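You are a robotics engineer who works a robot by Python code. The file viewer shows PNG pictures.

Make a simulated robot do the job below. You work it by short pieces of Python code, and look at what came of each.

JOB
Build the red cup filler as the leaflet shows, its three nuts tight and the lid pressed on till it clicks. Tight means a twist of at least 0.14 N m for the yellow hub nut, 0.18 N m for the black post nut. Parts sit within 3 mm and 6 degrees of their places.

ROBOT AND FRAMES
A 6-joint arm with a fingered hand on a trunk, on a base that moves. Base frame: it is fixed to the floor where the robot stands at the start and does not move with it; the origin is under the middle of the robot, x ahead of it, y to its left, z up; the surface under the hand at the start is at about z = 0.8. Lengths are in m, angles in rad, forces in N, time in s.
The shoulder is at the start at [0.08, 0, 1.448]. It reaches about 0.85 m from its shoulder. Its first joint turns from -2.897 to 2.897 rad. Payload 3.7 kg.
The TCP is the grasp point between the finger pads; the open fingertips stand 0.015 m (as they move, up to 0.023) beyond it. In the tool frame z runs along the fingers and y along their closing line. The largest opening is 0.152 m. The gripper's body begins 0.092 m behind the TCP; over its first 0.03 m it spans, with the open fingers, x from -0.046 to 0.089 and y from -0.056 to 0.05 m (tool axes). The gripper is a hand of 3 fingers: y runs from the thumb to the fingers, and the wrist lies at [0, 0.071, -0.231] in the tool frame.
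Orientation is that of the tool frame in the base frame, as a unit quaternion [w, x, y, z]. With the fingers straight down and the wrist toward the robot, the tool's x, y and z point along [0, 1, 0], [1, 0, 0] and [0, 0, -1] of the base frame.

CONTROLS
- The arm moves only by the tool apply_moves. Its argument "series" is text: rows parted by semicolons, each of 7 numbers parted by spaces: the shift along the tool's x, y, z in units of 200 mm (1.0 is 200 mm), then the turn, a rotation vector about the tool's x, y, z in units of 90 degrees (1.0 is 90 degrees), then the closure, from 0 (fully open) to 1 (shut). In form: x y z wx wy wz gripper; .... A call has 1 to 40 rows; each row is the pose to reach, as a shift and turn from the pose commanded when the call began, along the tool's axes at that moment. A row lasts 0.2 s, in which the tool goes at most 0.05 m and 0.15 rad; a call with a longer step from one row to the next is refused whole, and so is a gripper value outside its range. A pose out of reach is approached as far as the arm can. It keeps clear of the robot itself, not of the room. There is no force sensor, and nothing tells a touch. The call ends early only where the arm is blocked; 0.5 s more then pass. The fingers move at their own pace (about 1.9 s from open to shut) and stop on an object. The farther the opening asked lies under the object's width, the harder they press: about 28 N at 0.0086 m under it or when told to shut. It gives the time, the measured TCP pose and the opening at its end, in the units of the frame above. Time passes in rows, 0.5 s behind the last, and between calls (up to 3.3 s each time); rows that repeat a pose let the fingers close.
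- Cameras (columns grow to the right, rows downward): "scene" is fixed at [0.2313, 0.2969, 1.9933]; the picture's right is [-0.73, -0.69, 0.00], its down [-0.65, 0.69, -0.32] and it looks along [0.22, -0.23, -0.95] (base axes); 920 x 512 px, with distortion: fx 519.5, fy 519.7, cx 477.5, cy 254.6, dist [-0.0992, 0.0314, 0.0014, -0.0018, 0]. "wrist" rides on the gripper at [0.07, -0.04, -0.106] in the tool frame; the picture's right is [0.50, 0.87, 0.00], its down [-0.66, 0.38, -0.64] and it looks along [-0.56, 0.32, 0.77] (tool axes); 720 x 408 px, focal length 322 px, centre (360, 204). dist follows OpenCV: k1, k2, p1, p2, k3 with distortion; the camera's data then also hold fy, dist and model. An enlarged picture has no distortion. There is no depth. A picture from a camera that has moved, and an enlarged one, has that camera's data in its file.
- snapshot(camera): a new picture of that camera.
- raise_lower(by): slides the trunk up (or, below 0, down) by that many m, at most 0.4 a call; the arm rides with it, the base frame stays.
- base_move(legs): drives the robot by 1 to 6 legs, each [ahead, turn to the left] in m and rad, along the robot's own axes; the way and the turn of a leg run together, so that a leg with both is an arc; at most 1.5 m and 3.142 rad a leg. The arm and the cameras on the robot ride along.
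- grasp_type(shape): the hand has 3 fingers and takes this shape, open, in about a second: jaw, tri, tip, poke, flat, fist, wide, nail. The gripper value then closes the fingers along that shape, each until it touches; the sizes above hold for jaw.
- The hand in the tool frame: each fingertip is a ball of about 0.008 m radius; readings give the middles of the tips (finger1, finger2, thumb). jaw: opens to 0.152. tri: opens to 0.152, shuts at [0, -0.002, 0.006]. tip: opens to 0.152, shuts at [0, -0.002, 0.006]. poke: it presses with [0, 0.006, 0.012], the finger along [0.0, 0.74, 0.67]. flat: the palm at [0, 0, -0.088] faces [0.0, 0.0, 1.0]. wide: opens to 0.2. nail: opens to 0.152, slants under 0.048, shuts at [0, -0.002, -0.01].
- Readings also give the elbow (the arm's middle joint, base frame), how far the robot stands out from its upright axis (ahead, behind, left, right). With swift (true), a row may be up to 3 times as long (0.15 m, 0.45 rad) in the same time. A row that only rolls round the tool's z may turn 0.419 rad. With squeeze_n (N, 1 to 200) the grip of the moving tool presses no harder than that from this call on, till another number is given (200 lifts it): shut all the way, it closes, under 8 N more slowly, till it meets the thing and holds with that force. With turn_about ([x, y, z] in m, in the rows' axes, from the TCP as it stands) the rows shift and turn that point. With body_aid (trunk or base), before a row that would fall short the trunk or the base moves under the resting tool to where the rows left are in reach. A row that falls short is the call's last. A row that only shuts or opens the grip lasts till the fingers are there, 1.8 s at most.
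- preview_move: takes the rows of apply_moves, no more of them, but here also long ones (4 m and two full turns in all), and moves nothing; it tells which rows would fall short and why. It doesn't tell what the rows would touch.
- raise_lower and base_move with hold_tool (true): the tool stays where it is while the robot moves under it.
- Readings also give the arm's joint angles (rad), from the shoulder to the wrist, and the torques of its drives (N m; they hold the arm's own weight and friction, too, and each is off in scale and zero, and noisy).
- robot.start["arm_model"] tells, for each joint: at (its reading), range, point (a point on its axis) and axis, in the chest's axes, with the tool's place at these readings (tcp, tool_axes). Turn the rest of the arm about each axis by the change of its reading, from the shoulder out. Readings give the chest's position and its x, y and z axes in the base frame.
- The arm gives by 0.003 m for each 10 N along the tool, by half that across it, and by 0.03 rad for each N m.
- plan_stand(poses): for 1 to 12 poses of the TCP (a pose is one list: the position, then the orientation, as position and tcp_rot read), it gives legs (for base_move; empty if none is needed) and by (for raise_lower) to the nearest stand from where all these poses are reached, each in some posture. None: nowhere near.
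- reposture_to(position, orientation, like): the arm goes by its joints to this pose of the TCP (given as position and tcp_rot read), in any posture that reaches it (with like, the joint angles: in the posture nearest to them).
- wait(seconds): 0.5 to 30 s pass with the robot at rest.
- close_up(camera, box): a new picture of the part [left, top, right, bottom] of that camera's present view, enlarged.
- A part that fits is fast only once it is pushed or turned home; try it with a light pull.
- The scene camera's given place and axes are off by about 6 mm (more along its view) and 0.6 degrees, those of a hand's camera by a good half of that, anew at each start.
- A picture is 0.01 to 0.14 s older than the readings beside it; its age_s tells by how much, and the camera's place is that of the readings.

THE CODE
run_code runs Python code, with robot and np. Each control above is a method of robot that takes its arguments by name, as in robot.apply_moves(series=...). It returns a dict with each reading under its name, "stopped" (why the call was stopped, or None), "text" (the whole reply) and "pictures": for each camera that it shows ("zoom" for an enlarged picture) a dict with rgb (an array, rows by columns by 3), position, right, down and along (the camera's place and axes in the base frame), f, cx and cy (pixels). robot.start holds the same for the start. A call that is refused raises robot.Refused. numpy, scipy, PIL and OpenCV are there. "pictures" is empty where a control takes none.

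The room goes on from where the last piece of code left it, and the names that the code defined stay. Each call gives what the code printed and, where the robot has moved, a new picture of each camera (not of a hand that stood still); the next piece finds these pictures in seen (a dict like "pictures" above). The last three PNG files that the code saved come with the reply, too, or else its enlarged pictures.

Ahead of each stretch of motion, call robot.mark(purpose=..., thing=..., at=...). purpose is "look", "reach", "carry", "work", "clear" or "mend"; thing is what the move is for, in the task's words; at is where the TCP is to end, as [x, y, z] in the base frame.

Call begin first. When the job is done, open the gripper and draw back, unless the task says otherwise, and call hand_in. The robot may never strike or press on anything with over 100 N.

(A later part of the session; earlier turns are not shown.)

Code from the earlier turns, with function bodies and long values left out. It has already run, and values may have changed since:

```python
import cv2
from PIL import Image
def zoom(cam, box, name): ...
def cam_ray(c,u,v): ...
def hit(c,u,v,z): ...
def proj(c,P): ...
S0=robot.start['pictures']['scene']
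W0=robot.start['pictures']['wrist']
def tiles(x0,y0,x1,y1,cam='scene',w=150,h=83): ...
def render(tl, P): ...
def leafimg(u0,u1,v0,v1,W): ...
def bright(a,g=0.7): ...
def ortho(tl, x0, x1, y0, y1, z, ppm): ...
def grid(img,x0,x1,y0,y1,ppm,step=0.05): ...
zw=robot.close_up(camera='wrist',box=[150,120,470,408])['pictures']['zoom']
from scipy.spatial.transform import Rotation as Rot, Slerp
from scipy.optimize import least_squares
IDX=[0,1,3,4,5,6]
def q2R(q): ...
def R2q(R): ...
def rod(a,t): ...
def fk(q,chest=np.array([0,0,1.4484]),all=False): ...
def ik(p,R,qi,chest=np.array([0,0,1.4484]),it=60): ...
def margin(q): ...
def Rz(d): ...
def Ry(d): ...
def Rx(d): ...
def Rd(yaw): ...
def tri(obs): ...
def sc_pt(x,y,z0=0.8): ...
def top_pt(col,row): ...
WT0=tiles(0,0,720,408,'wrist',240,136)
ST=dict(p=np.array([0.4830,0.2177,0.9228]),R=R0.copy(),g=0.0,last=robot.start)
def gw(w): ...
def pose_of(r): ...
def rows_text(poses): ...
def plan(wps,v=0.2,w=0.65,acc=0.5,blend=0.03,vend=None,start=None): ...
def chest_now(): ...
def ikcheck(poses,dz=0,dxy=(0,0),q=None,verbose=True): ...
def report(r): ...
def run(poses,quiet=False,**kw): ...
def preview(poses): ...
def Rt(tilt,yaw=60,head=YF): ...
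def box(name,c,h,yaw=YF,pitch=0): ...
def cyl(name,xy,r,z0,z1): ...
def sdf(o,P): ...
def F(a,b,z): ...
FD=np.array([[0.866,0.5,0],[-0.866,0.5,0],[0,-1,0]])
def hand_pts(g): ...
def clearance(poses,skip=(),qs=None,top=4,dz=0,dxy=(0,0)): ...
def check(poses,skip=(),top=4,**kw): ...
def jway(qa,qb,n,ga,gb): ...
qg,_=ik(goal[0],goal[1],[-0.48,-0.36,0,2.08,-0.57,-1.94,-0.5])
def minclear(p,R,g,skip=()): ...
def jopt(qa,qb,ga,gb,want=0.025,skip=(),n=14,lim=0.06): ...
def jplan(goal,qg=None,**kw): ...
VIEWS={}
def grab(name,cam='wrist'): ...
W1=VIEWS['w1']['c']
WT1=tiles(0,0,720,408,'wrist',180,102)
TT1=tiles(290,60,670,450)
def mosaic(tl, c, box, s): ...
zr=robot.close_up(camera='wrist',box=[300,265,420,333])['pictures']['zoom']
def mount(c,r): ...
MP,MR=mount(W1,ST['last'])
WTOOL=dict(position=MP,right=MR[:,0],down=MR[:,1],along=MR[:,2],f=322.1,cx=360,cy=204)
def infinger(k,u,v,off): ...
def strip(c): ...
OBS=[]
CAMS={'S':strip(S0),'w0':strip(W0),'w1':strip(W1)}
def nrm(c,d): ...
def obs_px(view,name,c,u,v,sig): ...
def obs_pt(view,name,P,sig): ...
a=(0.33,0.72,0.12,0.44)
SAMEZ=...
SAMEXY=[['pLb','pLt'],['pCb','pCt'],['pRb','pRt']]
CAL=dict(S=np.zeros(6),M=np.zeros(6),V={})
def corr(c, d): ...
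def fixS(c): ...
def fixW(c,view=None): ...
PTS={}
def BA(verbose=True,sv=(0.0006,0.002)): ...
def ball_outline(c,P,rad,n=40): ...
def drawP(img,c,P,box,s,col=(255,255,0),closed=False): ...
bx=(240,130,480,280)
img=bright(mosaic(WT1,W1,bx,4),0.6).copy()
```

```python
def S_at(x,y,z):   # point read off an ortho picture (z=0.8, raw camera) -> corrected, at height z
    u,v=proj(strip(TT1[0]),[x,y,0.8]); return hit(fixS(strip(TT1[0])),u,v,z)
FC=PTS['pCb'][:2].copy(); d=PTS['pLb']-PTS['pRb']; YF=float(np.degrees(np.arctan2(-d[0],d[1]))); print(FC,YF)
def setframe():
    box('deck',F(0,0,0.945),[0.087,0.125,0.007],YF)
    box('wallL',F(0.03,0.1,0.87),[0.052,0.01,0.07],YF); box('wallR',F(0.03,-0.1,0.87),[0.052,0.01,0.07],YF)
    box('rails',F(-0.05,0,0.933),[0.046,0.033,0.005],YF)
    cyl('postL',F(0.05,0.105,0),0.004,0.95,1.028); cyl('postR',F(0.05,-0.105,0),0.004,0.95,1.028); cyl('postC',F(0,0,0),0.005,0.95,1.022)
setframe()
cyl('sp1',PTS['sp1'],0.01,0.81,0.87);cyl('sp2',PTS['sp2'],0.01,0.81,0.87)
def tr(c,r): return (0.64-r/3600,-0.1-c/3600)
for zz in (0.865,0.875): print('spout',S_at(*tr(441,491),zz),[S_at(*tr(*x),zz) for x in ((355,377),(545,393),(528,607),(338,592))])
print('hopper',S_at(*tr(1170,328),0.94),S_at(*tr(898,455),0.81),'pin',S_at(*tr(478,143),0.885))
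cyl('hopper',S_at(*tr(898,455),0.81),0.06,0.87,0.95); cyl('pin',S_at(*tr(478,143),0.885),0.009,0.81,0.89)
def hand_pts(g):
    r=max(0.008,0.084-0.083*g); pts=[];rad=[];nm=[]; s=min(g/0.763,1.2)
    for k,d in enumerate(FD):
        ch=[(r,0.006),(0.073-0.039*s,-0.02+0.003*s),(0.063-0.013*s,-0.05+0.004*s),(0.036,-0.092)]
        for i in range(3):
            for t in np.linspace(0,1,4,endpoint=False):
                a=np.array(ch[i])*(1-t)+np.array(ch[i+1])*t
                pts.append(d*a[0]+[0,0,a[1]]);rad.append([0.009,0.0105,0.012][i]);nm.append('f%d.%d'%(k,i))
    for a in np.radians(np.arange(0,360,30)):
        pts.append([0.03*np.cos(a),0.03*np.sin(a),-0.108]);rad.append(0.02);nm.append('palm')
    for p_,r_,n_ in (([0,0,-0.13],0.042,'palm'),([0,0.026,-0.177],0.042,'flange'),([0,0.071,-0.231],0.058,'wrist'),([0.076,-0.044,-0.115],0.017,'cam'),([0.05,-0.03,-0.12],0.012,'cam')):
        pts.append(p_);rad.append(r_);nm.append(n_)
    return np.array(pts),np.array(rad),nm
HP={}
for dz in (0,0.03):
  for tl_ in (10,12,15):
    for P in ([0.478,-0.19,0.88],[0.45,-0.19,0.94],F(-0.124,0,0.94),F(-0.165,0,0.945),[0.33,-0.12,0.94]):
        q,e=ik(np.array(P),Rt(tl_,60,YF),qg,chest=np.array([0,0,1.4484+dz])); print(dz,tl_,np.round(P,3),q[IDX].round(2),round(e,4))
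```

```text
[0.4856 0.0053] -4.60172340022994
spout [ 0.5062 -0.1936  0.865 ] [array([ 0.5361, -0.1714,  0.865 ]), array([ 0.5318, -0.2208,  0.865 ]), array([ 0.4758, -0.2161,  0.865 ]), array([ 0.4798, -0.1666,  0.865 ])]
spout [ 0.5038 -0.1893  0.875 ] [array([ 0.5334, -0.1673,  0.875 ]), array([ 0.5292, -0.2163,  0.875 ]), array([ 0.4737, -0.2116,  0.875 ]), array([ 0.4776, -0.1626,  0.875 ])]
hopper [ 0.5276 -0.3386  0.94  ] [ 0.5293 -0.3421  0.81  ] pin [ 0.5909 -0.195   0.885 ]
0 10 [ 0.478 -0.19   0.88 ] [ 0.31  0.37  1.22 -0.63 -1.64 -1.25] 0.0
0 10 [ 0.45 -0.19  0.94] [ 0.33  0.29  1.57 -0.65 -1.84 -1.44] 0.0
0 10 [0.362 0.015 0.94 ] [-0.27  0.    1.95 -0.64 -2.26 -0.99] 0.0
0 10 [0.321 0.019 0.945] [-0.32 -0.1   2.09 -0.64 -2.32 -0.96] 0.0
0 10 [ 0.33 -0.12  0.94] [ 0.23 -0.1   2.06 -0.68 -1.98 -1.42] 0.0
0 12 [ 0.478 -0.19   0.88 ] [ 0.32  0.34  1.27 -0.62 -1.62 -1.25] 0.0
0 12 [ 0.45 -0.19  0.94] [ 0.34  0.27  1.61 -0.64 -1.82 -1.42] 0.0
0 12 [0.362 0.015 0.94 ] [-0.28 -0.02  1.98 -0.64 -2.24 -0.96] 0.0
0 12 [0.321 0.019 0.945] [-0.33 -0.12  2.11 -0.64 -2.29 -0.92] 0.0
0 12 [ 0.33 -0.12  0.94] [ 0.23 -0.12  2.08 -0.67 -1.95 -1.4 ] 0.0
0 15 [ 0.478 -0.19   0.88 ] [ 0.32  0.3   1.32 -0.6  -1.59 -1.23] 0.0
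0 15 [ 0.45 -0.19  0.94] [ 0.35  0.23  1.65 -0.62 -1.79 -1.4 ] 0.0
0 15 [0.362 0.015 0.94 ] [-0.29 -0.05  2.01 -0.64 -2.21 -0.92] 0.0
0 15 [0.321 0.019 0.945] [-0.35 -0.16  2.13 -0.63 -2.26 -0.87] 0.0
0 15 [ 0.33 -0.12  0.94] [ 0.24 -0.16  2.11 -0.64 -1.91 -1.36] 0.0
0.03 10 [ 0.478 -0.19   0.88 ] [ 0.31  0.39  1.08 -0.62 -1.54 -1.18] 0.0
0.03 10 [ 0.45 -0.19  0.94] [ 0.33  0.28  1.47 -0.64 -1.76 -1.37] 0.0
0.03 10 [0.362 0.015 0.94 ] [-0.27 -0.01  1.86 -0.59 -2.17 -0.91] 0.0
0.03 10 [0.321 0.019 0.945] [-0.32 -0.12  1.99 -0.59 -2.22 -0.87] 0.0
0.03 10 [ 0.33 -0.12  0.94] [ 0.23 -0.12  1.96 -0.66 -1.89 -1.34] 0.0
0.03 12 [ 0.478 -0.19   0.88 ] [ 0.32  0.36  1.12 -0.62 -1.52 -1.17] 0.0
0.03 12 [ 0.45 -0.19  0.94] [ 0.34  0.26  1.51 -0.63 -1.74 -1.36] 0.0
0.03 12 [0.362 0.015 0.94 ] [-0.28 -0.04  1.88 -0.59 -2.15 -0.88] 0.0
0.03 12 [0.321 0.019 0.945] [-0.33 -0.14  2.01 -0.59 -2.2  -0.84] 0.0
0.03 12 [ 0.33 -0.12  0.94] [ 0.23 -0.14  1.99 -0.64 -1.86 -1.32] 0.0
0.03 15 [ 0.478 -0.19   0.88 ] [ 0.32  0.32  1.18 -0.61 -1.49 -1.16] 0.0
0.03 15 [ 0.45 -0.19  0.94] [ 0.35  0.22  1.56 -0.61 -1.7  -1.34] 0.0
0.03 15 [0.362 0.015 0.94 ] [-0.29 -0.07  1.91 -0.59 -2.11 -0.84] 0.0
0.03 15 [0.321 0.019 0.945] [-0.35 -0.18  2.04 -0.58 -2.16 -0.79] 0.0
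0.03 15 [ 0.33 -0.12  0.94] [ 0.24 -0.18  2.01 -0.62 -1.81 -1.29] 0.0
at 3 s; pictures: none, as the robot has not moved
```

```python
for dz in (0,0.02):
  for bx_ in (-0.12,-0.16,-0.2,-0.23):
    o=[]
    for P in (F(-0.124,0,0.94),F(-0.165,0,0.945),F(-0.135,0,0.965),[0.31,-0.17,0.94]):
        q,e=ik(np.array(P),Rt(12,60,YF),qg,chest=np.array([bx_,0,1.4484+dz])); o.append((q[3].round(2),q[5].round(2),round(e,3)))
    print(dz,bx_,np.array(o).ravel())
SP=S_at(*tr(441,491),0.872); SP[2]=0.872
RS=Rt(12,60,YF); fw=Rz(YF)@[1,0,0]; lf=Rz(YF)@[0,1,0]; up=np.array([0,0,1.])
hov=SP-0.032*fw+0.045*up
pl=plan([([0.33,-0.15,0.925],Rt(22,62,YF),None),(hov,RS,gw(0.045))],blend=0.06); qs=check(pl); print(qs[:,5].round(2))
```

```text
0 -0.12 [ 1.53 -2.11  0.    1.71 -2.18  0.    1.65 -2.2   0.    1.71 -1.87  0.  ]
0 -0.16 [ 1.33 -2.04  0.    1.55 -2.13  0.    1.47 -2.13  0.    1.55 -1.85  0.  ]
0 -0.2 [ 1.09 -1.94  0.    1.35 -2.06  0.    1.25 -2.05  0.    1.36 -1.8   0.  ]
0 -0.23 [ 0.85 -1.84  0.    1.18 -1.99  0.    1.05 -1.97  0.    1.19 -1.76  0.  ]
0.02 -0.12 [ 1.46 -2.05  0.    1.65 -2.12  0.    1.59 -2.14  0.    1.65 -1.81  0.  ]
0.02 -0.16 [ 1.26 -1.98  0.    1.48 -2.07  0.    1.41 -2.07  0.    1.48 -1.79  0.  ]
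0.02 -0.2 [ 1.   -1.87  0.    1.28 -2.    0.    1.18 -1.99  0.    1.29 -1.74  0.  ]
0.02 -0.23 [ 0.73 -1.76  0.    1.1  -1.93  0.    0.97 -1.9   0.    1.11 -1.69  0.  ]
rows 11 ik err 0.0000 margin 0.07 end q [ 0.32  0.32  1.44 -0.63 -1.74 -1.33] max dq 0.21
clear: deck 4mm(f0.2,row 7), sp1 32mm(f0.0,row 8), wallR 32mm(f0.2,row 10), rails 35mm(f1.1,row 1)
[-1.94 -1.87 -1.78 -1.71 -1.67 -1.69 -1.73 -1.75 -1.75 -1.75 -1.74]
at 3 s; pictures: none, as the robot has not moved
```

```python
RS=Rt(22,60,YF)
hov=SP-0.040*fw+0.040*up
pl=plan([([0.335,-0.19,0.915],Rt(24,60,YF),None),(hov,RS,0.70)],blend=0.05); qs=check(pl)
robot.mark(purpose='reach',thing='spout',at=[float(x) for x in SP-0.027*fw])
r=run(pl); print(r['fingertips'],r['joint angles'])
def look(name,bx=(240,130,480,266),s=None,g=0.65,save='a.png',flip=False):
    r=robot.snapshot(camera='wrist'); c=r['pictures']['wrist']; CAMS[name]=strip(c)
    tl=tiles(*bx,'wrist',120,68) if bx[2]-bx[0]<=360 else tiles(*bx,'wrist',180,102)
    s=s or min(6,1400/(bx[2]-bx[0]))
    VIEWS[name]=dict(c=c,tl=tl,bx=bx,s=s,pose=(ST['p'].copy(),ST['R'].copy()),r={k:v for k,v in ST['last'].items() if k!='pictures'})
    img=bright(mosaic(tl,c,bx,s),g); VIEWS[name]['img']=img
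    if save: Image.fromarray(img).save(save)
    print(name,'mount',mount(c,ST['last'])[0])
    return img
img=look('w2',(0,0,720,408),2.5)
```

```text
rows 11 ik err 0.0000 margin 0.08 end q [ 0.35  0.18  1.61 -0.57 -1.61 -1.27] max dq 0.22
clear: deck 12mm(f0.2,row 10), sp1 23mm(f0.0,row 8), sp2 26mm(f2.0,row 8), wallR 35mm(f0.2,row 10)
t 6.0 pos [ 0.4647 -0.1877  0.9114] err mm [ 0.1 -0.3 -0.6] rot err deg [-0.09  0.04 -0.03] w 0.0446 stopped None
[[0.0264, 0.0147, 0.0061], [-0.027, 0.0155, 0.0061], [0.0001, -0.0306, 0.0068]] [0.349, 0.178, 0.0, 1.6, -0.572, -1.606, -1.269]
w2 mount [ 0.0704 -0.0407 -0.1058]
at 6 s; pictures: scene, wrist, a.png
```

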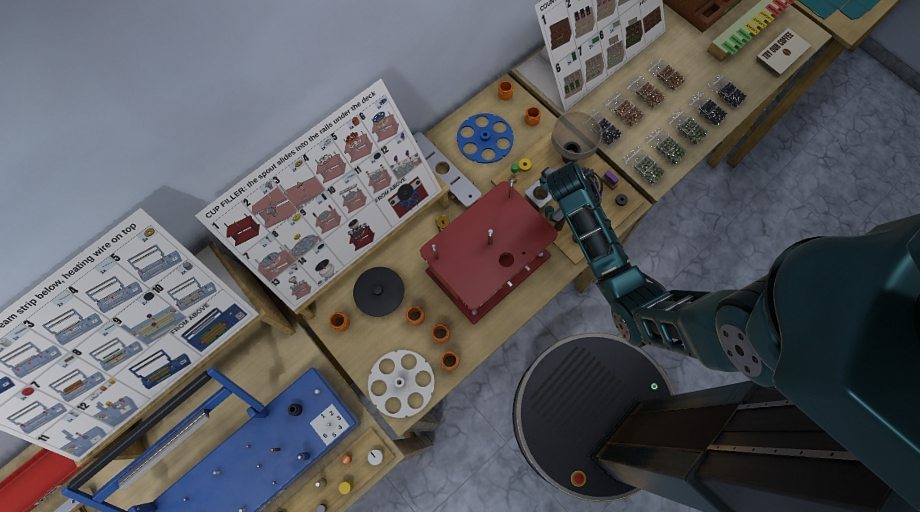

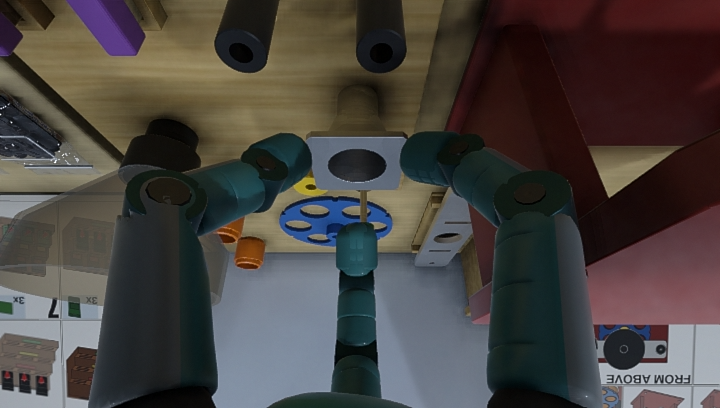

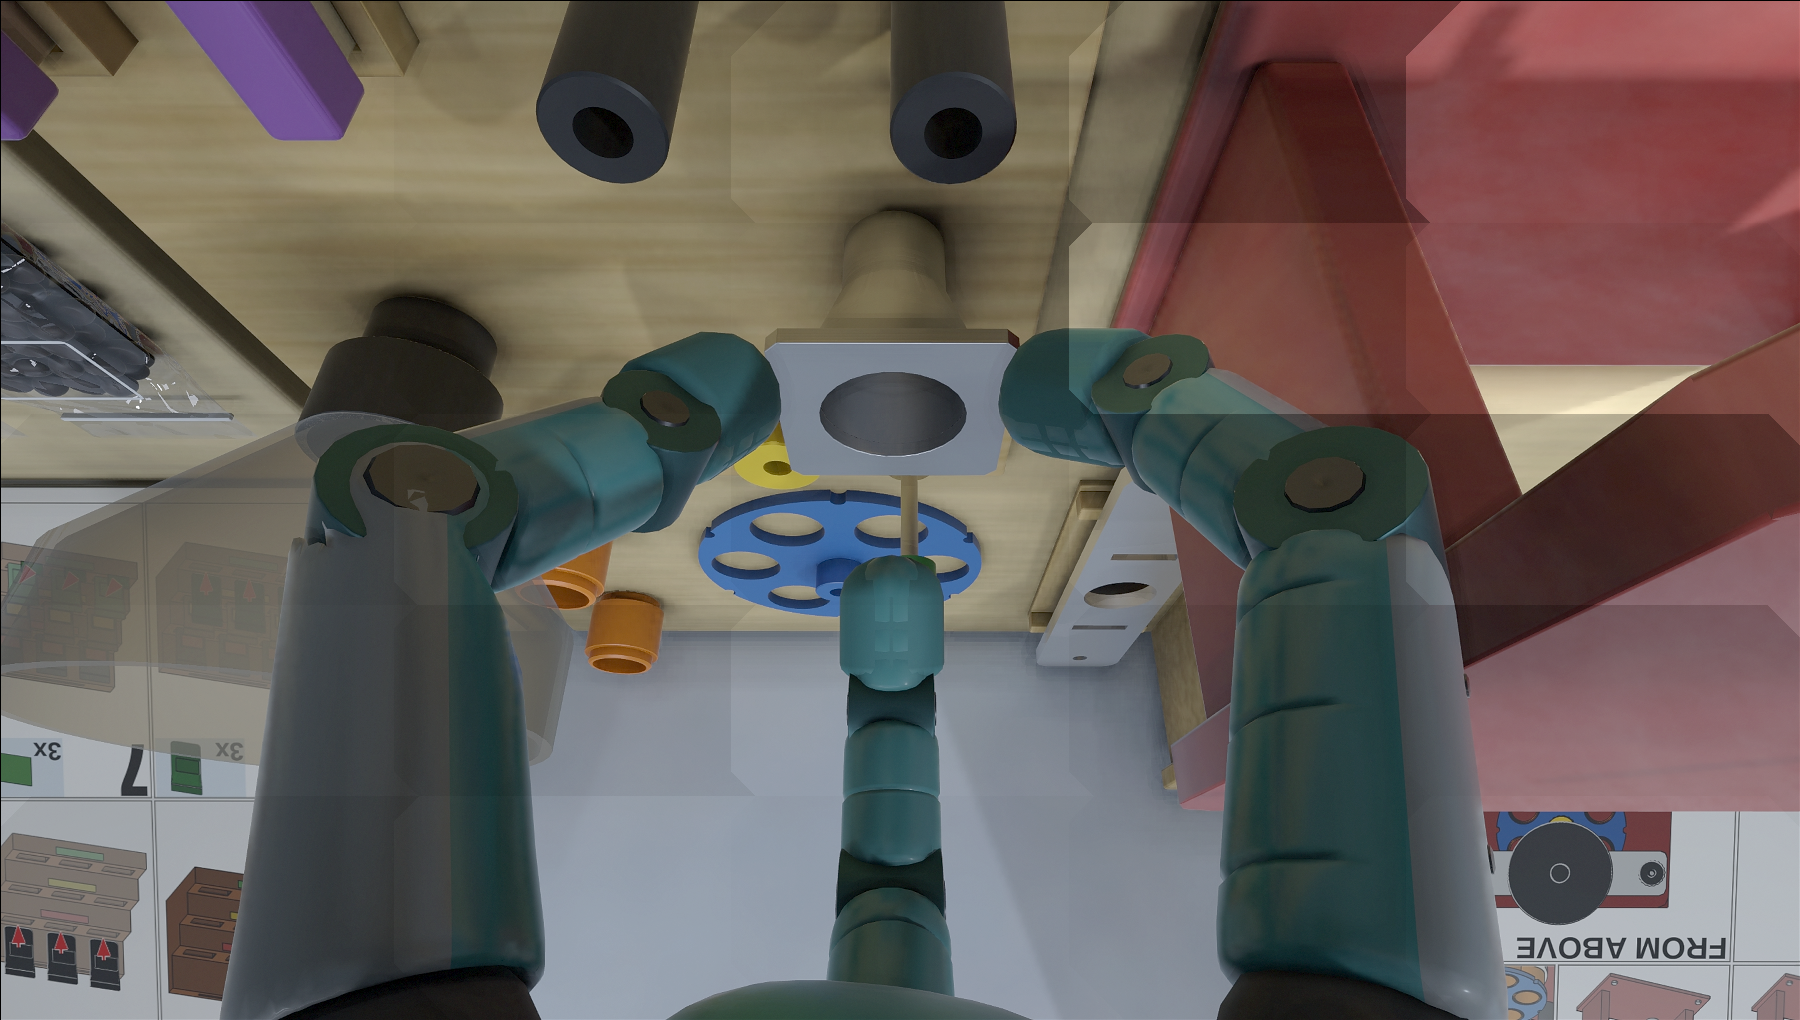

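```python
def fixT(tl,view): return [fixS(t) if view=='S' else fixW(t,view) for t in tl]
def sample(tl,P):
    out=np.zeros(P.shape[:2]+(3,),np.float32); best=np.zeros(P.shape[0]); 
    for t in tl:
        uv=(proj(t,P)-0.5).astype(np.float32); H,W=t['rgb'].shape[:2]
        m=np.minimum(np.minimum(uv[...,0],W-1-uv[...,0]),np.minimum(uv[...,1],H-1-uv[...,1])).min(1)
        k=m>best
        if k.any(): out[k]=cv2.remap(t['rgb'],uv[...,0],uv[...,1],cv2.INTER_LINEAR)[k]; best[k]=m[k]
    return out,best>0
def fitcirc(tl,C,r,win=0.002,pol=0,angs=None,fixr=False,R=np.eye(3),it=3,thr=4):
    """circle with centre C in the plane spanned by R[:,0],R[:,1]; pol=+1: brighter outside"""
    C=np.array(C,float); a=np.radians(np.arange(0,360,3.0) if angs is None else angs)
    D=np.cos(a)[:,None]*R[:,0]+np.sin(a)[:,None]*R[:,1]
    for k in range(it):
        w=win if k==0 else max(win*0.5**k,0.0006); s=np.linspace(-w,w,61)
        I,ok=sample(tl,C+D[:,None,:]*(r+s)[None,:,None]); I=255*(I/255)**0.6
        from scipy.ndimage import gaussian_filter1d as gf
        sg=max(1.0,0.00015/(s[1]-s[0])); G=gf(I,sg,axis=1,order=1)*sg*2.5
        m=np.linalg.norm(G,axis=2) if pol==0 else pol*G.sum(2)/1.7
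        j=m.argmax(1); st=m.max(1); ok=ok&(st>thr)&(j>0)&(j<60); e=s[j]
        A=np.c_[np.cos(a),np.sin(a),np.ones(len(a))*(0 if fixr else 1)]; idx=np.where(ok)[0]
        if len(idx)<6: print('fitcirc: few edges'); return C,r,0,0
        rng=np.random.default_rng(0); bestn=-1
        for _ in range(150):
            ii=rng.choice(idx,3,replace=False); x=np.linalg.lstsq(A[ii],e[ii],rcond=None)[0]
            n=(np.abs(A[idx]@x-e[idx])<0.00018).sum()
            if n>bestn and np.abs(x).max()<2*win: bestn,bx_=n,x
        inl=idx[np.abs(A[idx]@bx_-e[idx])<0.00025]; x=np.linalg.lstsq(A[inl],e[inl],rcond=None)[0]
        C=C+R[:,0]*x[0]+R[:,1]*x[1]; r+=x[2]
    return C,r,len(inl)/len(a),np.std(A[inl]@x-e[inl])
def circ(C,r,R=np.eye(3),n=60):
    a=np.linspace(0,2*np.pi,n); return np.array(C)+r*(np.cos(a)[:,None]*R[:,0]+np.sin(a)[:,None]*R[:,1])
def addcirc(view,name,tl,C,r,sig=None,**kw):
    tf=fixT(tl,view); C,r,fr,sd=fitcirc(tf,C,r,**kw); c=tf[0]
    print(view,name,C,'r %.4f inl %.2f'%(r,fr))
    if fr>0.3:
        OBS[:]=[o for o in OBS if not(o[0]==view and o[1]==name)]
        OBS.append((view,name,*nrm(c,C-c['position']),sig or (0.0002 if view=='S' else 0.0007)))
    return C,r
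def at_px(view,u,v,z):
    V=VIEWS[view]; return hit(fixW(V['c'],view),V['bx'][0]+u/V['s'],V['bx'][1]+v/V['s'],z)
T2=VIEWS['w2']['tl']
addcirc('w2','sp1',T2,at_px('w2',953,132,0.868),0.0046,pol=1);addcirc('w2','sp2',T2,at_px('w2',603,132,0.868),0.0046,pol=1)
addcirc('w2','spout',T2,at_px('w2',893,411,0.87),0.018,pol=1,win=0.003)
addcirc('S','spout',TT1,S_at(*tr(441,491),0.87),0.018,pol=1)
addcirc('S','sp1',TT1,S_at(*tr(381,795),0.868),0.0046,pol=1);addcirc('S','sp2',TT1,S_at(*tr(593,812),0.868),0.0046,pol=1)
obs_px('w2','ynut',VIEWS['w2']['c'],778/2.5,467/2.5,0.002); obs_pt('S','ynut',[*tr(564,192),0.8],0.0003)
def tb(c,r): return (0.9-r/3000,0.05-c/3000)
obs_px('w2','cup5',VIEWS['w2']['c'],622/2.5,662/2.5,0.002); obs_pt('S','cup5',[*tb(1356,342),0.8],0.0003)
obs_pt('S','cup4',[*tb(1321,674),0.8],0.0003); SAMEZ[1]+=['cup4','cup5']
obs_px('w2','brh2',VIEWS['w2']['c'],1079/2.5,658/2.5,0.002); obs_px('w1','brh2',W1,804/2.5,668/2.5,0.002); SAMEZ.append(['brh','brh2','brc'])
obs_px('w2','brc',VIEWS['w2']['c'],1120/2.5,596/2.5,0.003); obs_px('w1','brc',W1,787/2.5,639/2.5,0.003); obs_pt('S','brc',[*tb(456,500),0.8],0.0003)
obs_px('w2','bn1',VIEWS['w2']['c'],838/2.5,501/2.5,0.003); obs_pt('S','bn1',[*tb(852,775),0.8],0.0005)
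BA()
```

```text
w2 sp1 [ 0.4272 -0.1738  0.868 ] r 0.0047 inl 1.00
w2 sp2 [ 0.4226 -0.2297  0.868 ] r 0.0047 inl 1.00
w2 spout [ 0.503  -0.1902  0.87  ] r 0.0178 inl 1.00
S spout [ 0.5046 -0.1913  0.87  ] r 0.0181 inl 0.98
S sp1 [ 0.426  -0.1762  0.868 ] r 0.0045 inl 1.00
S sp2 [ 0.4216 -0.2313  0.868 ] r 0.0045 inl 1.00
cost 37.1 n 108
S [ 0.004  -0.0047  0.016   0.0065 -0.0137  0.0013] 
M [ 0.0016 -0.002  -0.0081 -0.0007 -0.0001  0.0013] sd [0.0023 0.0032 0.003  0.0027 0.0033 0.0025]
S boltL 0.2 boltR 0.5 pLb 0.2 pLt 0.2 pCb 0.1 pCt 0.1 pRb 0.2 pRt 0.2 pinhole 0.0 hole 0.0 lipL 0.2 lipR 0.0 nut1 0.2 brh 0.2 cup0 0.3 cup3 0.4 cup1 0.8 cup2 0.1 lidk 0.1 spout 0.1 sp1 0.2 sp2 0.0 ynut 0.0 cup5 0.2 cup4 0.0 brc 0.1 bn1 0.2
w0 boltL 0.8 cup1 0.3 cup2 0.1 lidk 0.1
w1 boltR 0.7 boltL 0.6 nut1 0.2 sp2 0.5 brh 0.9 cup0 0.3 cup1 1.4 cup3 1.5 lipL 0.0 lipR 0.0 pinhole 0.0 pLb 0.2 pRb 0.6 brh2 0.4 brc 2.0
w2 sp1 0.0 sp2 0.0 spout 0.0 ynut 0.0 cup5 0.9 brh2 0.2 brc 0.1 bn1 0.6
bn1 [ 0.6575 -0.2294  0.8077] [2.2 2.3 4.2]
boltL [0.4309 0.1153 0.8139] [1.9 2.1 3.9]
boltR [ 0.4134 -0.0938  0.8139] [2.  2.1 3.9]
brc [ 0.7406 -0.0939  0.8248] [1.8 1.9 4. ]
brh [ 0.6361 -0.0855  0.8248] [1.8 1.9 4. ]
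brh2 [ 0.8452 -0.1032  0.8248] [4.  2.2 4. ]
cup0 [0.3936 0.2337 0.8401] [2.  2.3 3.9]
cup1 [0.4507 0.2041 0.8401] [1.9 2.1 3.9]
cup2 [0.5213 0.214  0.8401] [1.7 2.1 3.9]
cup3 [0.6365 0.3435 0.8401] [2.  2.3 3.9]
cup4 [ 0.6784 -0.3644  0.8401] [2.2 2.5 3.9]
cup5 [ 0.7851 -0.376   0.8401] [2.4 2.6 3.9]
hole [0.4364 0.0093 0.952 ] [1.9 2.  3.8]
lidk [0.6276 0.2327 0.8284] [2.  2.1 4.2]
lipL [0.3939 0.0387 0.9324] [2.  2.  3.8]
lipR [ 0.3899 -0.0123  0.9324] [2.  2.  3.8]
nut1 [ 0.3739 -0.1867  0.8257] [2.2 2.3 3.9]
pCb [0.4857 0.0055 0.9521] [1.8 1.9 3.8]
pCt [0.4857 0.0055 1.0208] [1.8 1.9 4.2]
pLb [0.5436 0.106  0.9521] [1.7 1.8 3.8]
pLt [0.5436 0.106  1.0271] [1.7 1.8 4. ]
pRb [ 0.5274 -0.103   0.952 ] [1.8 1.9 3.8]
pRt [ 0.5274 -0.103   1.0271] [1.8 1.9 4. ]
pinhole [ 0.4192 -0.0263  0.952 ] [1.9 2.  3.8]
sp1 [ 0.427  -0.1751  0.8691] [2.  2.1 3.9]
sp2 [ 0.4226 -0.23    0.8691] [2.1 2.2 3.9]
spout [ 0.5059 -0.1914  0.8681] [1.9 2.  3.9]
ynut [ 0.5975 -0.2432  0.8254] [2.  2.2 4. ]
at 6 s; pictures: none, as the robot has not moved
```

```python
FC=PTS['pCb'][:2].copy(); d=PTS['pLb']-PTS['pRb']; YF=float(np.degrees(np.arctan2(-d[0],d[1]))); print(YF)
SP=PTS['spout'].copy()
e1,e2=at_px('w2',778,343,SP[2]),at_px('w2',1008,343,SP[2]); d=e2-e1; print('spout yaw',np.degrees(np.arctan2(-d[0],d[1])),'front',((e1+e2)/2-SP)@fw,((e1+e2)/2-SP)@lf)
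G=SP-0.0282*fw-0.0012*up
pl=plan([(G+0.012*up-0.002*fw,None,None,0.08),(G,None,None,0.03)]); check(pl)
r=run(pl)
img=look('w3',(240,120,480,270),4)
```

```text
-4.430005333087183
spout yaw -4.39486347682234 front -0.02797428221509125 0.00016445902916937543
rows 5 ik err 0.0000 margin 0.43 end q [ 0.34  0.22  1.38 -0.58 -1.46 -1.16] max dq 0.07
clear: sp2 10mm(f2.1,row 4), deck 13mm(f0.2,row 0), sp1 17mm(f0.1,row 4), wallR 30mm(f0.2,row 4)
t 7.5 pos [ 0.478  -0.1899  0.8674] err mm [ 0.3 -0.7  0.5] rot err deg [-0.27 -0.14 -0.07] w 0.0446 stopped None
w3 mount [ 0.0714 -0.0415 -0.106 ]
at 8 s; pictures: scene, wrist, a.png
```

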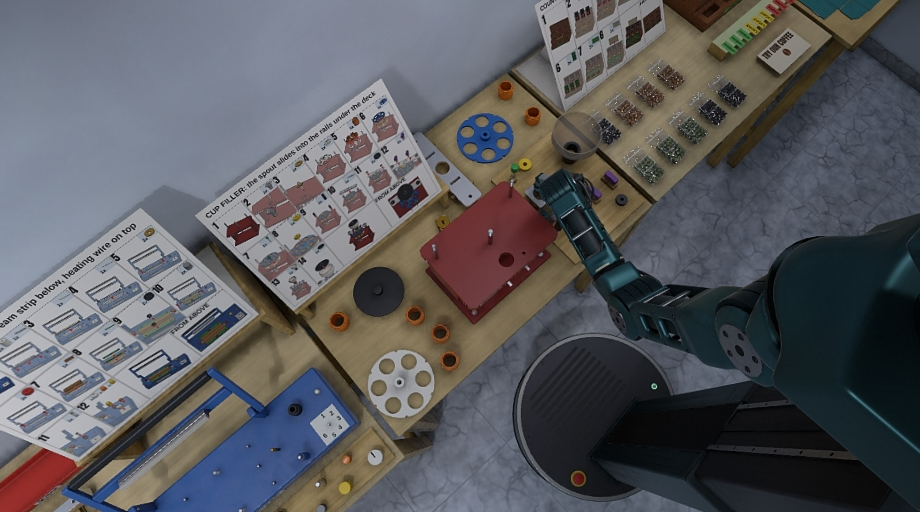

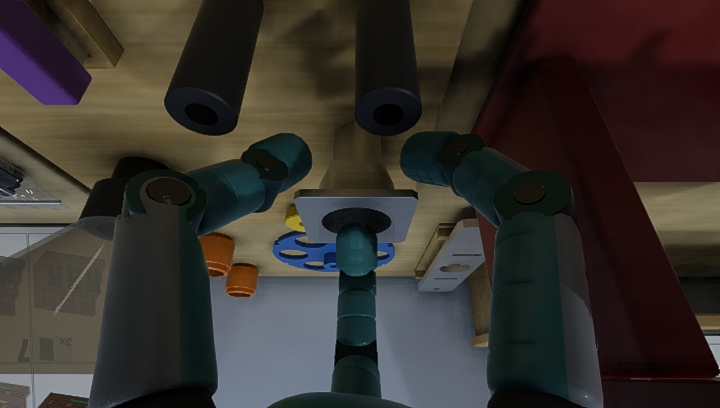

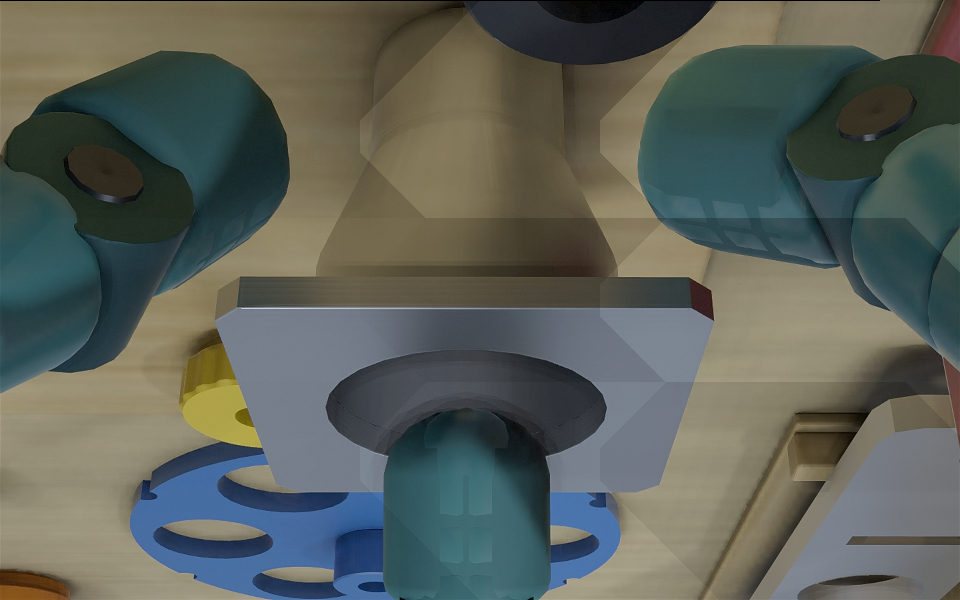

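```python
G=G-0.0015*up
pl=[(G,RS,g) for g in (0.75,0.80,0.84,0.87,0.90,0.90)]
r=run(pl,squeeze_n=12); print(r['fingertips'])
img=look('w3',(240,120,480,270),4)
```

```text
t 10.1 pos [ 0.4774 -0.1894  0.8668] err mm [-0.3 -0.2  1.4] rot err deg [-0.29 -0.14  0.04] w 0.0226 stopped None
[[0.008, 0.0042, 0.0008], [-0.0141, 0.0082, 0.0042], [0.0001, -0.0109, 0.0022]]
w3 mount [ 0.0716 -0.041  -0.105 ]
at 10 s; pictures: scene, wrist, a.png
```

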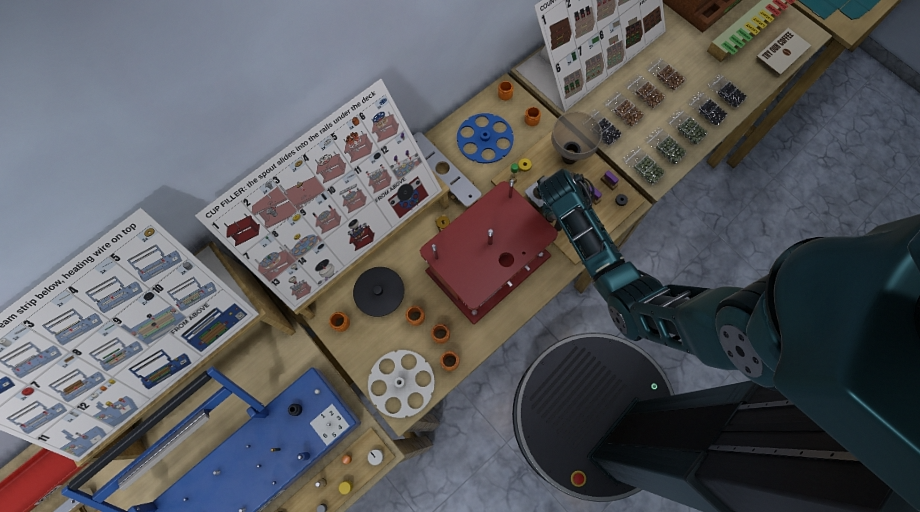

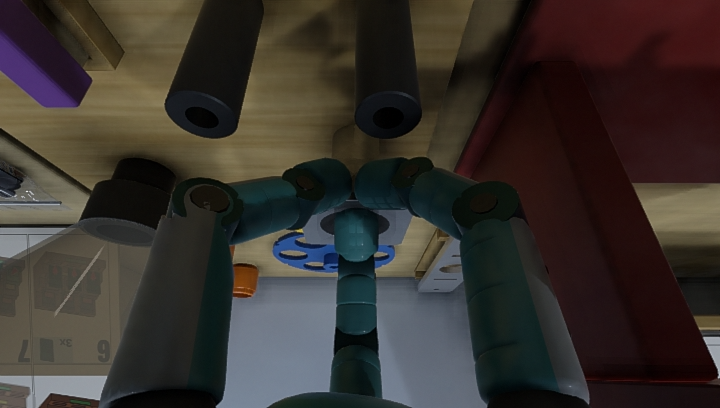

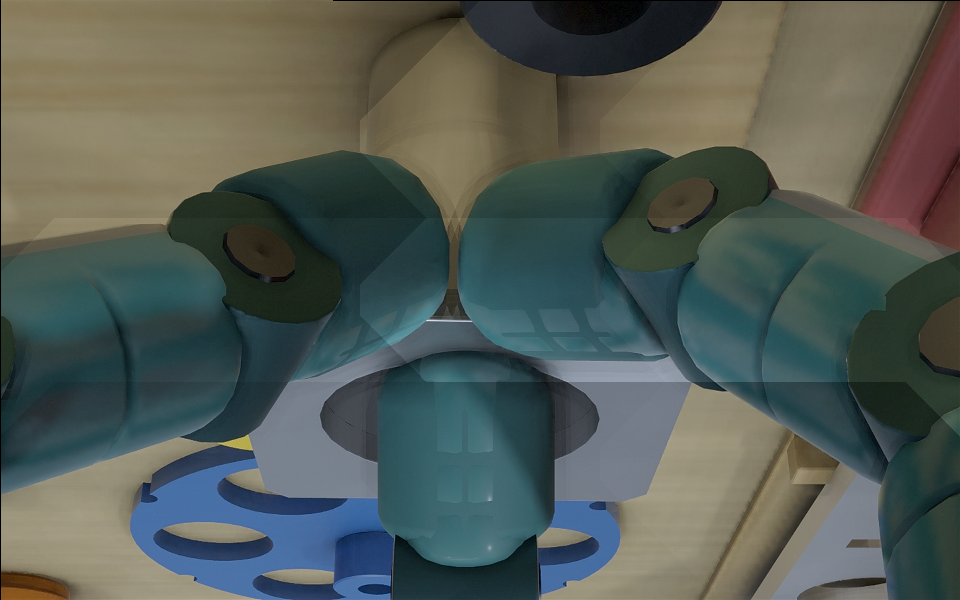

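```python
robot.mark(purpose='carry',thing='spout',at=[float(x) for x in F(-0.12,0,0.935)])
pl=plan([(G+0.01*up,None,None,0.04),(G+0.075*up-0.015*lf,None,None,0.12)]); check(pl)
r=run(pl); print(r['fingertips'])
img=look('w4',(240,120,480,270),4)
def sview(x0,x1,y0,y1,z,ppm=4000,save='b.png',g=0.7,gr=0.02):
    cs=np.array([proj(fixS(S0),[x,y,z]) for x in (x0,x1) for y in (y0,y1)]); lo=cs.min(0)-3; hi=cs.max(0)+3
    hi=np.maximum(hi,lo+[150,83])
    tl=tiles(int(lo[0]),int(lo[1]),int(hi[0])+1,int(hi[1])+1)
    img=bright(ortho(fixT(tl,'S'),x0,x1,y0,y1,z,ppm),g)
    if gr: img=grid(img,x0,x1,y0,y1,ppm,gr)
    if save: Image.fromarray(img).save(save)
    return tl,img
_=sview(0.42,0.56,-0.27,-0.13,0.94)
```

```text
rows 6 ik err 0.0000 margin 0.34 end q [ 0.38  0.24  1.63 -0.57 -1.67 -1.34] max dq 0.07
clear: sp1 19mm(f0.1,row 0), sp2 19mm(f2.1,row 0), deck 22mm(f0.2,row 2), wallR 32mm(f0.2,row 0)
t 11.7 pos [ 0.4772 -0.2067  0.9393] err mm [ 0.7 -2.6 -1.1] rot err deg [-0.27 -0.14 -0.07] w 0.0182 stopped None
[[0.0065, 0.0034, 0.0009], [-0.0094, 0.0051, 0.0035], [0.0001, -0.0109, 0.0022]]
w4 mount [ 0.0712 -0.0405 -0.1054]
at 12 s; pictures: scene, wrist, a.png, b.png
```

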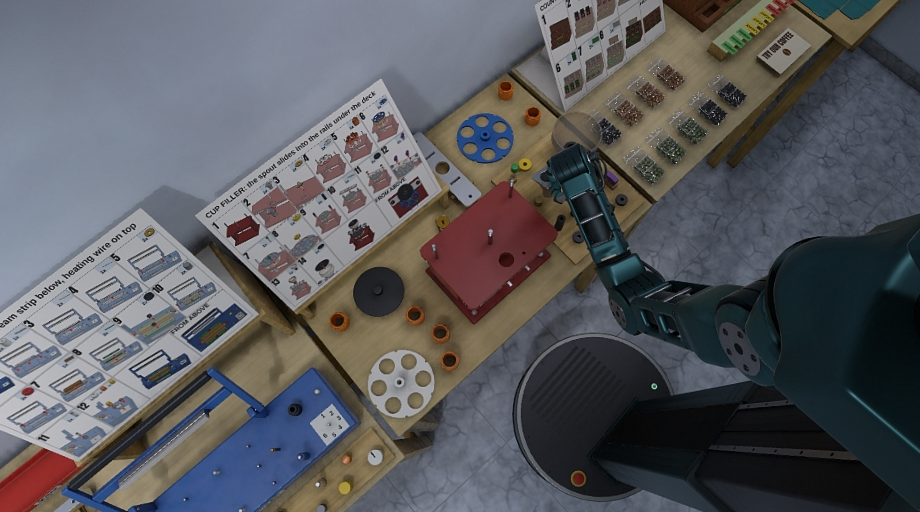

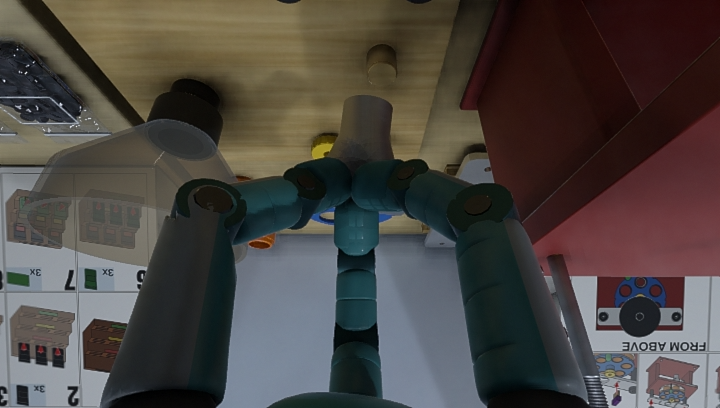

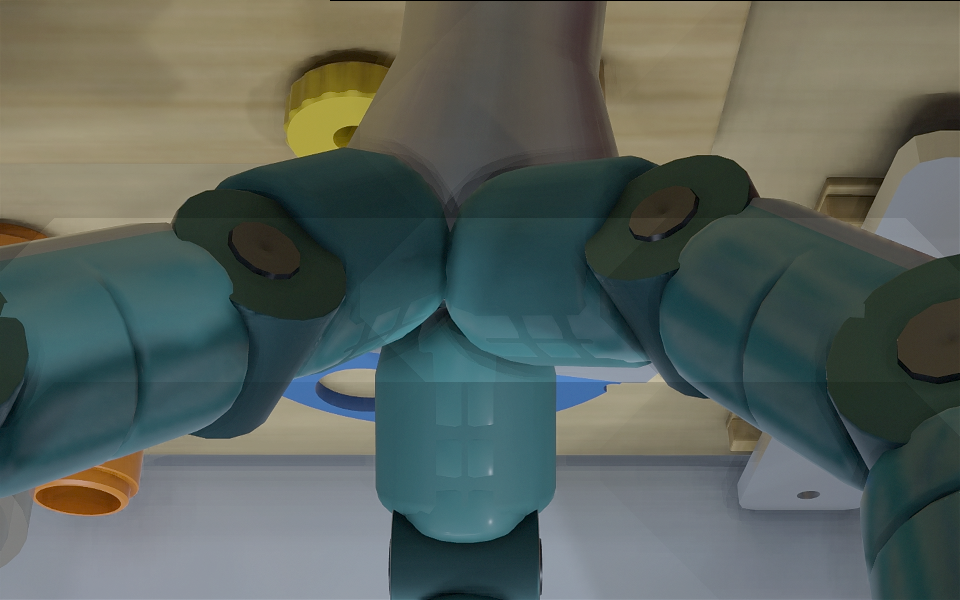

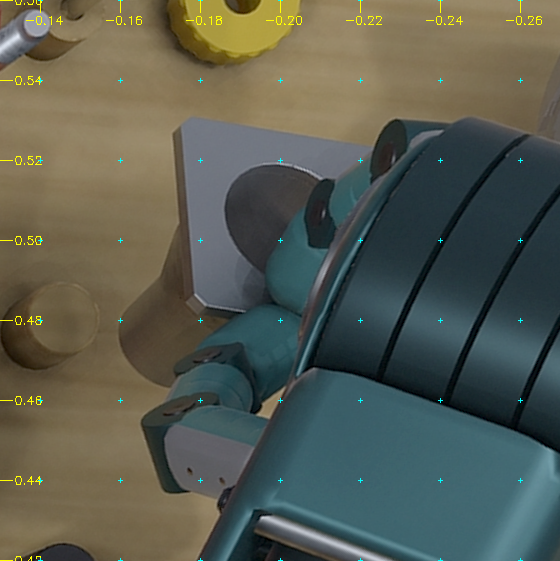

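```python
img=look('w4',(300,80,420,230),6,save='a.png')
tlS,img=sview(0.45,0.55,-0.235,-0.145,0.94,9000,gr=0)
```

```text
w4 mount [ 0.0712 -0.0405 -0.1054]
at 12 s; pictures: a.png, b.png
```

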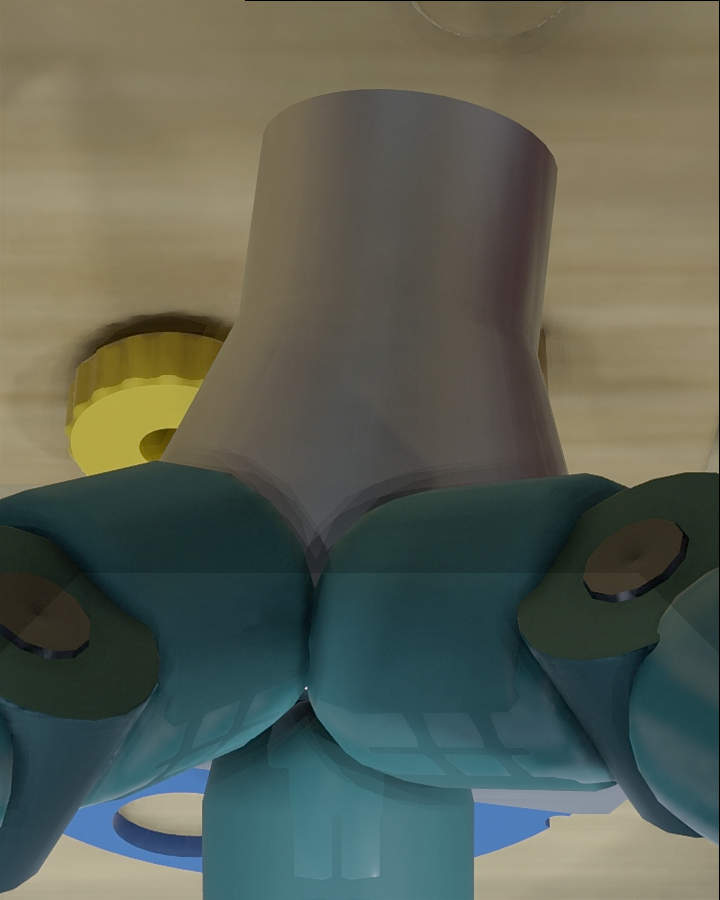

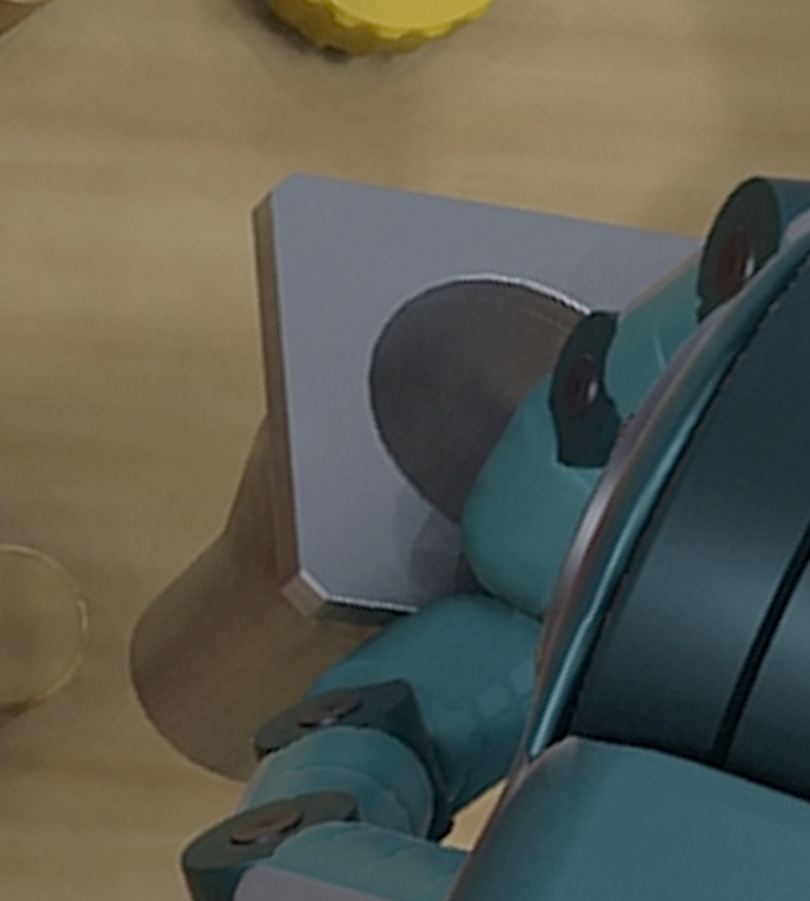

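```python
def seg(a,b,n=40): return np.linspace(np.array(a,float),np.array(b,float),n)
def dist_curve(c,ray,P):
    d=P-c['position']; Z=d@c['along']; uv=np.stack([d@c['right']/Z,d@c['down']/Z],1); x=np.array(nrm(c,ray))
    if len(P)==1: return (uv[0]-x)*Z[0]
    a=uv[:-1];b=uv[1:];ab=b-a; t=np.clip(((x-a)*ab).sum(1)/((ab*ab).sum(1)+1e-18),0,1); e=x-(a+t[:,None]*ab); j=(e*e).sum(1).argmin()
    s=np.sign(ab[j,0]*e[j,1]-ab[j,1]*e[j,0]); return np.array([s*np.linalg.norm(e[j])*Z[j]])
def wray(view,u,v):
    V=VIEWS[view]; c=fixW(V['c'],view); return c,cam_ray(c,V['bx'][0]+u/V['s'],V['bx'][1]+v/V['s'])
def sray(x,y,z):
    c=fixS(strip(TT1[0])); d=np.array([x,y,z])-c['position']; return c,d/np.linalg.norm(d)
def fitpose(items,p0,R0_,extra=(),prior=None):
    def res(x):
        R=Rot.from_rotvec(x[3:6]).as_matrix()@R0_; r=[]
        for (c,ray),f,*sg in items:
            P=f(x[6:]) if callable(f) else np.atleast_2d(f); r.append(dist_curve(c,ray,P@R.T+p0+x[:3])/(sg[0] if sg else 0.0002))
        if prior: r.append(prior(x,R))
        return np.concatenate(r)
    s=least_squares(res,np.r_[np.zeros(6),extra],x_scale=np.r_[[0.001]*3,[0.02]*3,[0.001]*len(extra)],loss='soft_l1',f_scale=2)
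    sd=np.sqrt(np.diag(np.linalg.pinv(s.jac.T@s.jac)))
    print('res',s.fun.round(1),'\nsd mm',(sd[:3]*1000).round(1),'deg',np.degrees(sd[3:6]).round(1),'extra',s.x[6:])
    return p0+s.x[:3],Rot.from_rotvec(s.x[3:6]).as_matrix()@R0_
h=0.028;ch=0.0028
def sb(c,r): return sray(0.55-r/9000,-0.145-c/9000,0.94)
bore=circ([0,0,0],0.018,n=120)
items=[(sb(294,174),[h,h-ch,0]),(sb(271,193),[h-ch,h,0]),(sb(299,570),[-h+ch,h,0]),(sb(328,598),[-h,h-ch,0]),(sb(690,241),seg([h,h,0],[h,-h,0])),(sb(410,609),seg([-h,h,0],[-h,-h,0])),
 (sb(370,380),bore),(sb(480,277),bore),(sb(580,310),bore),(sb(420,490),bore),(sb(252,213),[h-ch,h,-0.004]),(sb(280,590),[-h+ch,h,-0.004]),
 (wray('w4',610,813),[h,h-ch,0]),(wray('w4',480,815),seg([h,h,0],[h,-h,0]))]
bot=lambda e:circ([0,0,-e[1]],e[0],n=120)
items+=[(wray('w4',u,v),bot) for u,v in ((267,125),(320,96),(380,89),(470,103),(540,142),(556,165))]+[(sb(131,665),bot),(sb(170,745),bot),(sb(235,779),bot)]
ps,Rs_=fitpose(items,np.array([0.503,-0.205,0.93]),Rz(YF)@Ry(20),(0.014,0.058))
print(ps,'ypr',Rot.from_matrix(Rs_).as_euler('ZYX',degrees=True))
pm,Rm=pose_of(ST['last'])
for t in ST['last']['fingertips']: print('tip in spout frame',(Rs_.T@(pm+Rm@np.array(t)-ps)*1000).round(1))
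```

```text
res [ -1.1   0.4  -1.4  -0.8   1.4  -0.3  -1.    0.1   1.5  -0.6  -0.4   1.5  -0.4  -1.5  -1.2  -0.3   1.    0.  -14.9   3.8  -3.2   0.4   0.3   0.6   0.3  -0.6
   0.2   1.3  -0.5  -3.6] 
sd mm [0.2 0.2 0.5] deg [0.3 0.2 0.2] extra [0.0138 0.0564]
[ 0.5067 -0.2083  0.9284] ypr [-5.0858 19.8479  6.2135]
tip in spout frame [-33.8   4.7  -3.7]
tip in spout frame [-21.1  -0.7   4.9]
tip in spout frame [-34.  -11.   -3.9]
at 12 s; pictures: none, as the robot has not moved
```

```python
def inhand(p,R): return ST['R'].T@(p-ST['p']), ST['R'].T@R     # relative to the commanded pose
def tool_for(ih,p,R):
    Rt_=R@ih[1].T; return np.array(p)-Rt_@ih[0], Rt_
def camtool(view):
    # tool pose that goes with a wrist picture (from the picture's own camera pose)
    c=corr(CAMS[view],CAL['V'].get(view,np.zeros(6))); Rc=np.stack([c['right'],c['down'],c['along']],1); R=Rc@MR0.T
    return c['position']-R@MP0,R
ms=[mount(CAMS[v],VIEWS[v]['r']) for v in ('w2','w3','w4')]+[mount(W0,robot.start),(MP,MR)]
MP0=np.mean([m[0] for m in ms],0); MR0=Rot.from_matrix([m[1] for m in ms]).mean().as_matrix(); print(MP0,MR0.T)
for v in ('w2','w3','w4'):
    a,b=camtool(v); p_,R_=VIEWS[v]['pose']; print(v,(a-p_)*1000,np.degrees(Rot.from_matrix(b@R_.T).as_rotvec()))
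a,b=camtool('w4'); IH=(b.T@(ps-a),b.T@Rs_)
tp,tR=tool_for(IH,SP+0.036*up,Rz(YF)); print(tp,tR[:,2])
pl=plan([(tp,tR,None,0.05)],w=0.2,v=0.05); check(pl)
robot.mark(purpose='mend',thing='spout',at=[float(x) for x in tp])
r=run(pl); print(r['fingertips'])
img=look('w5',(300,80,420,230),6,save='a.png')
tlS,img=sview(0.45,0.55,-0.235,-0.145,0.904,9000,gr=0)
```

```text
[ 0.0705 -0.0405 -0.1052] [[ 0.5013  0.8652 -0.0014]
 [-0.6628  0.383  -0.6435]
 [-0.5562  0.3235  0.7655]]
w2 [-0.1043 -0.9647 -0.1811] [-0.2589 -0.0549 -0.0425]
w3 [-1.3913  0.0047  0.7235] [-0.1724 -0.1363  0.0134]
w4 [-0.0713 -1.9244 -1.3222] [-0.2072 -0.0605  0.0436]
[ 0.4739 -0.1895  0.9039] [ 0.66   -0.1317 -0.7397]
rows 10 ik err 0.0000 margin 0.38 end q [ 0.34 -0.03  1.67 -0.63 -1.18 -1.01] max dq 0.06
clear: deck 18mm(f0.2,row 9), sp1 30mm(f0.1,row 9), wallR 36mm(f0.2,row 9), sp2 37mm(f2.1,row 9)
t 14.2 pos [ 0.4732 -0.1879  0.9037] err mm [-0.7  1.6 -0.2] rot err deg [0.08 0.05 0.15] w 0.0182 stopped None
[[0.0065, 0.0034, 0.0009], [-0.0094, 0.0051, 0.0035], [0.0001, -0.0109, 0.0022]]
w5 mount [ 0.0714 -0.041  -0.1062]
at 14 s; pictures: scene, wrist, a.png, b.png
```

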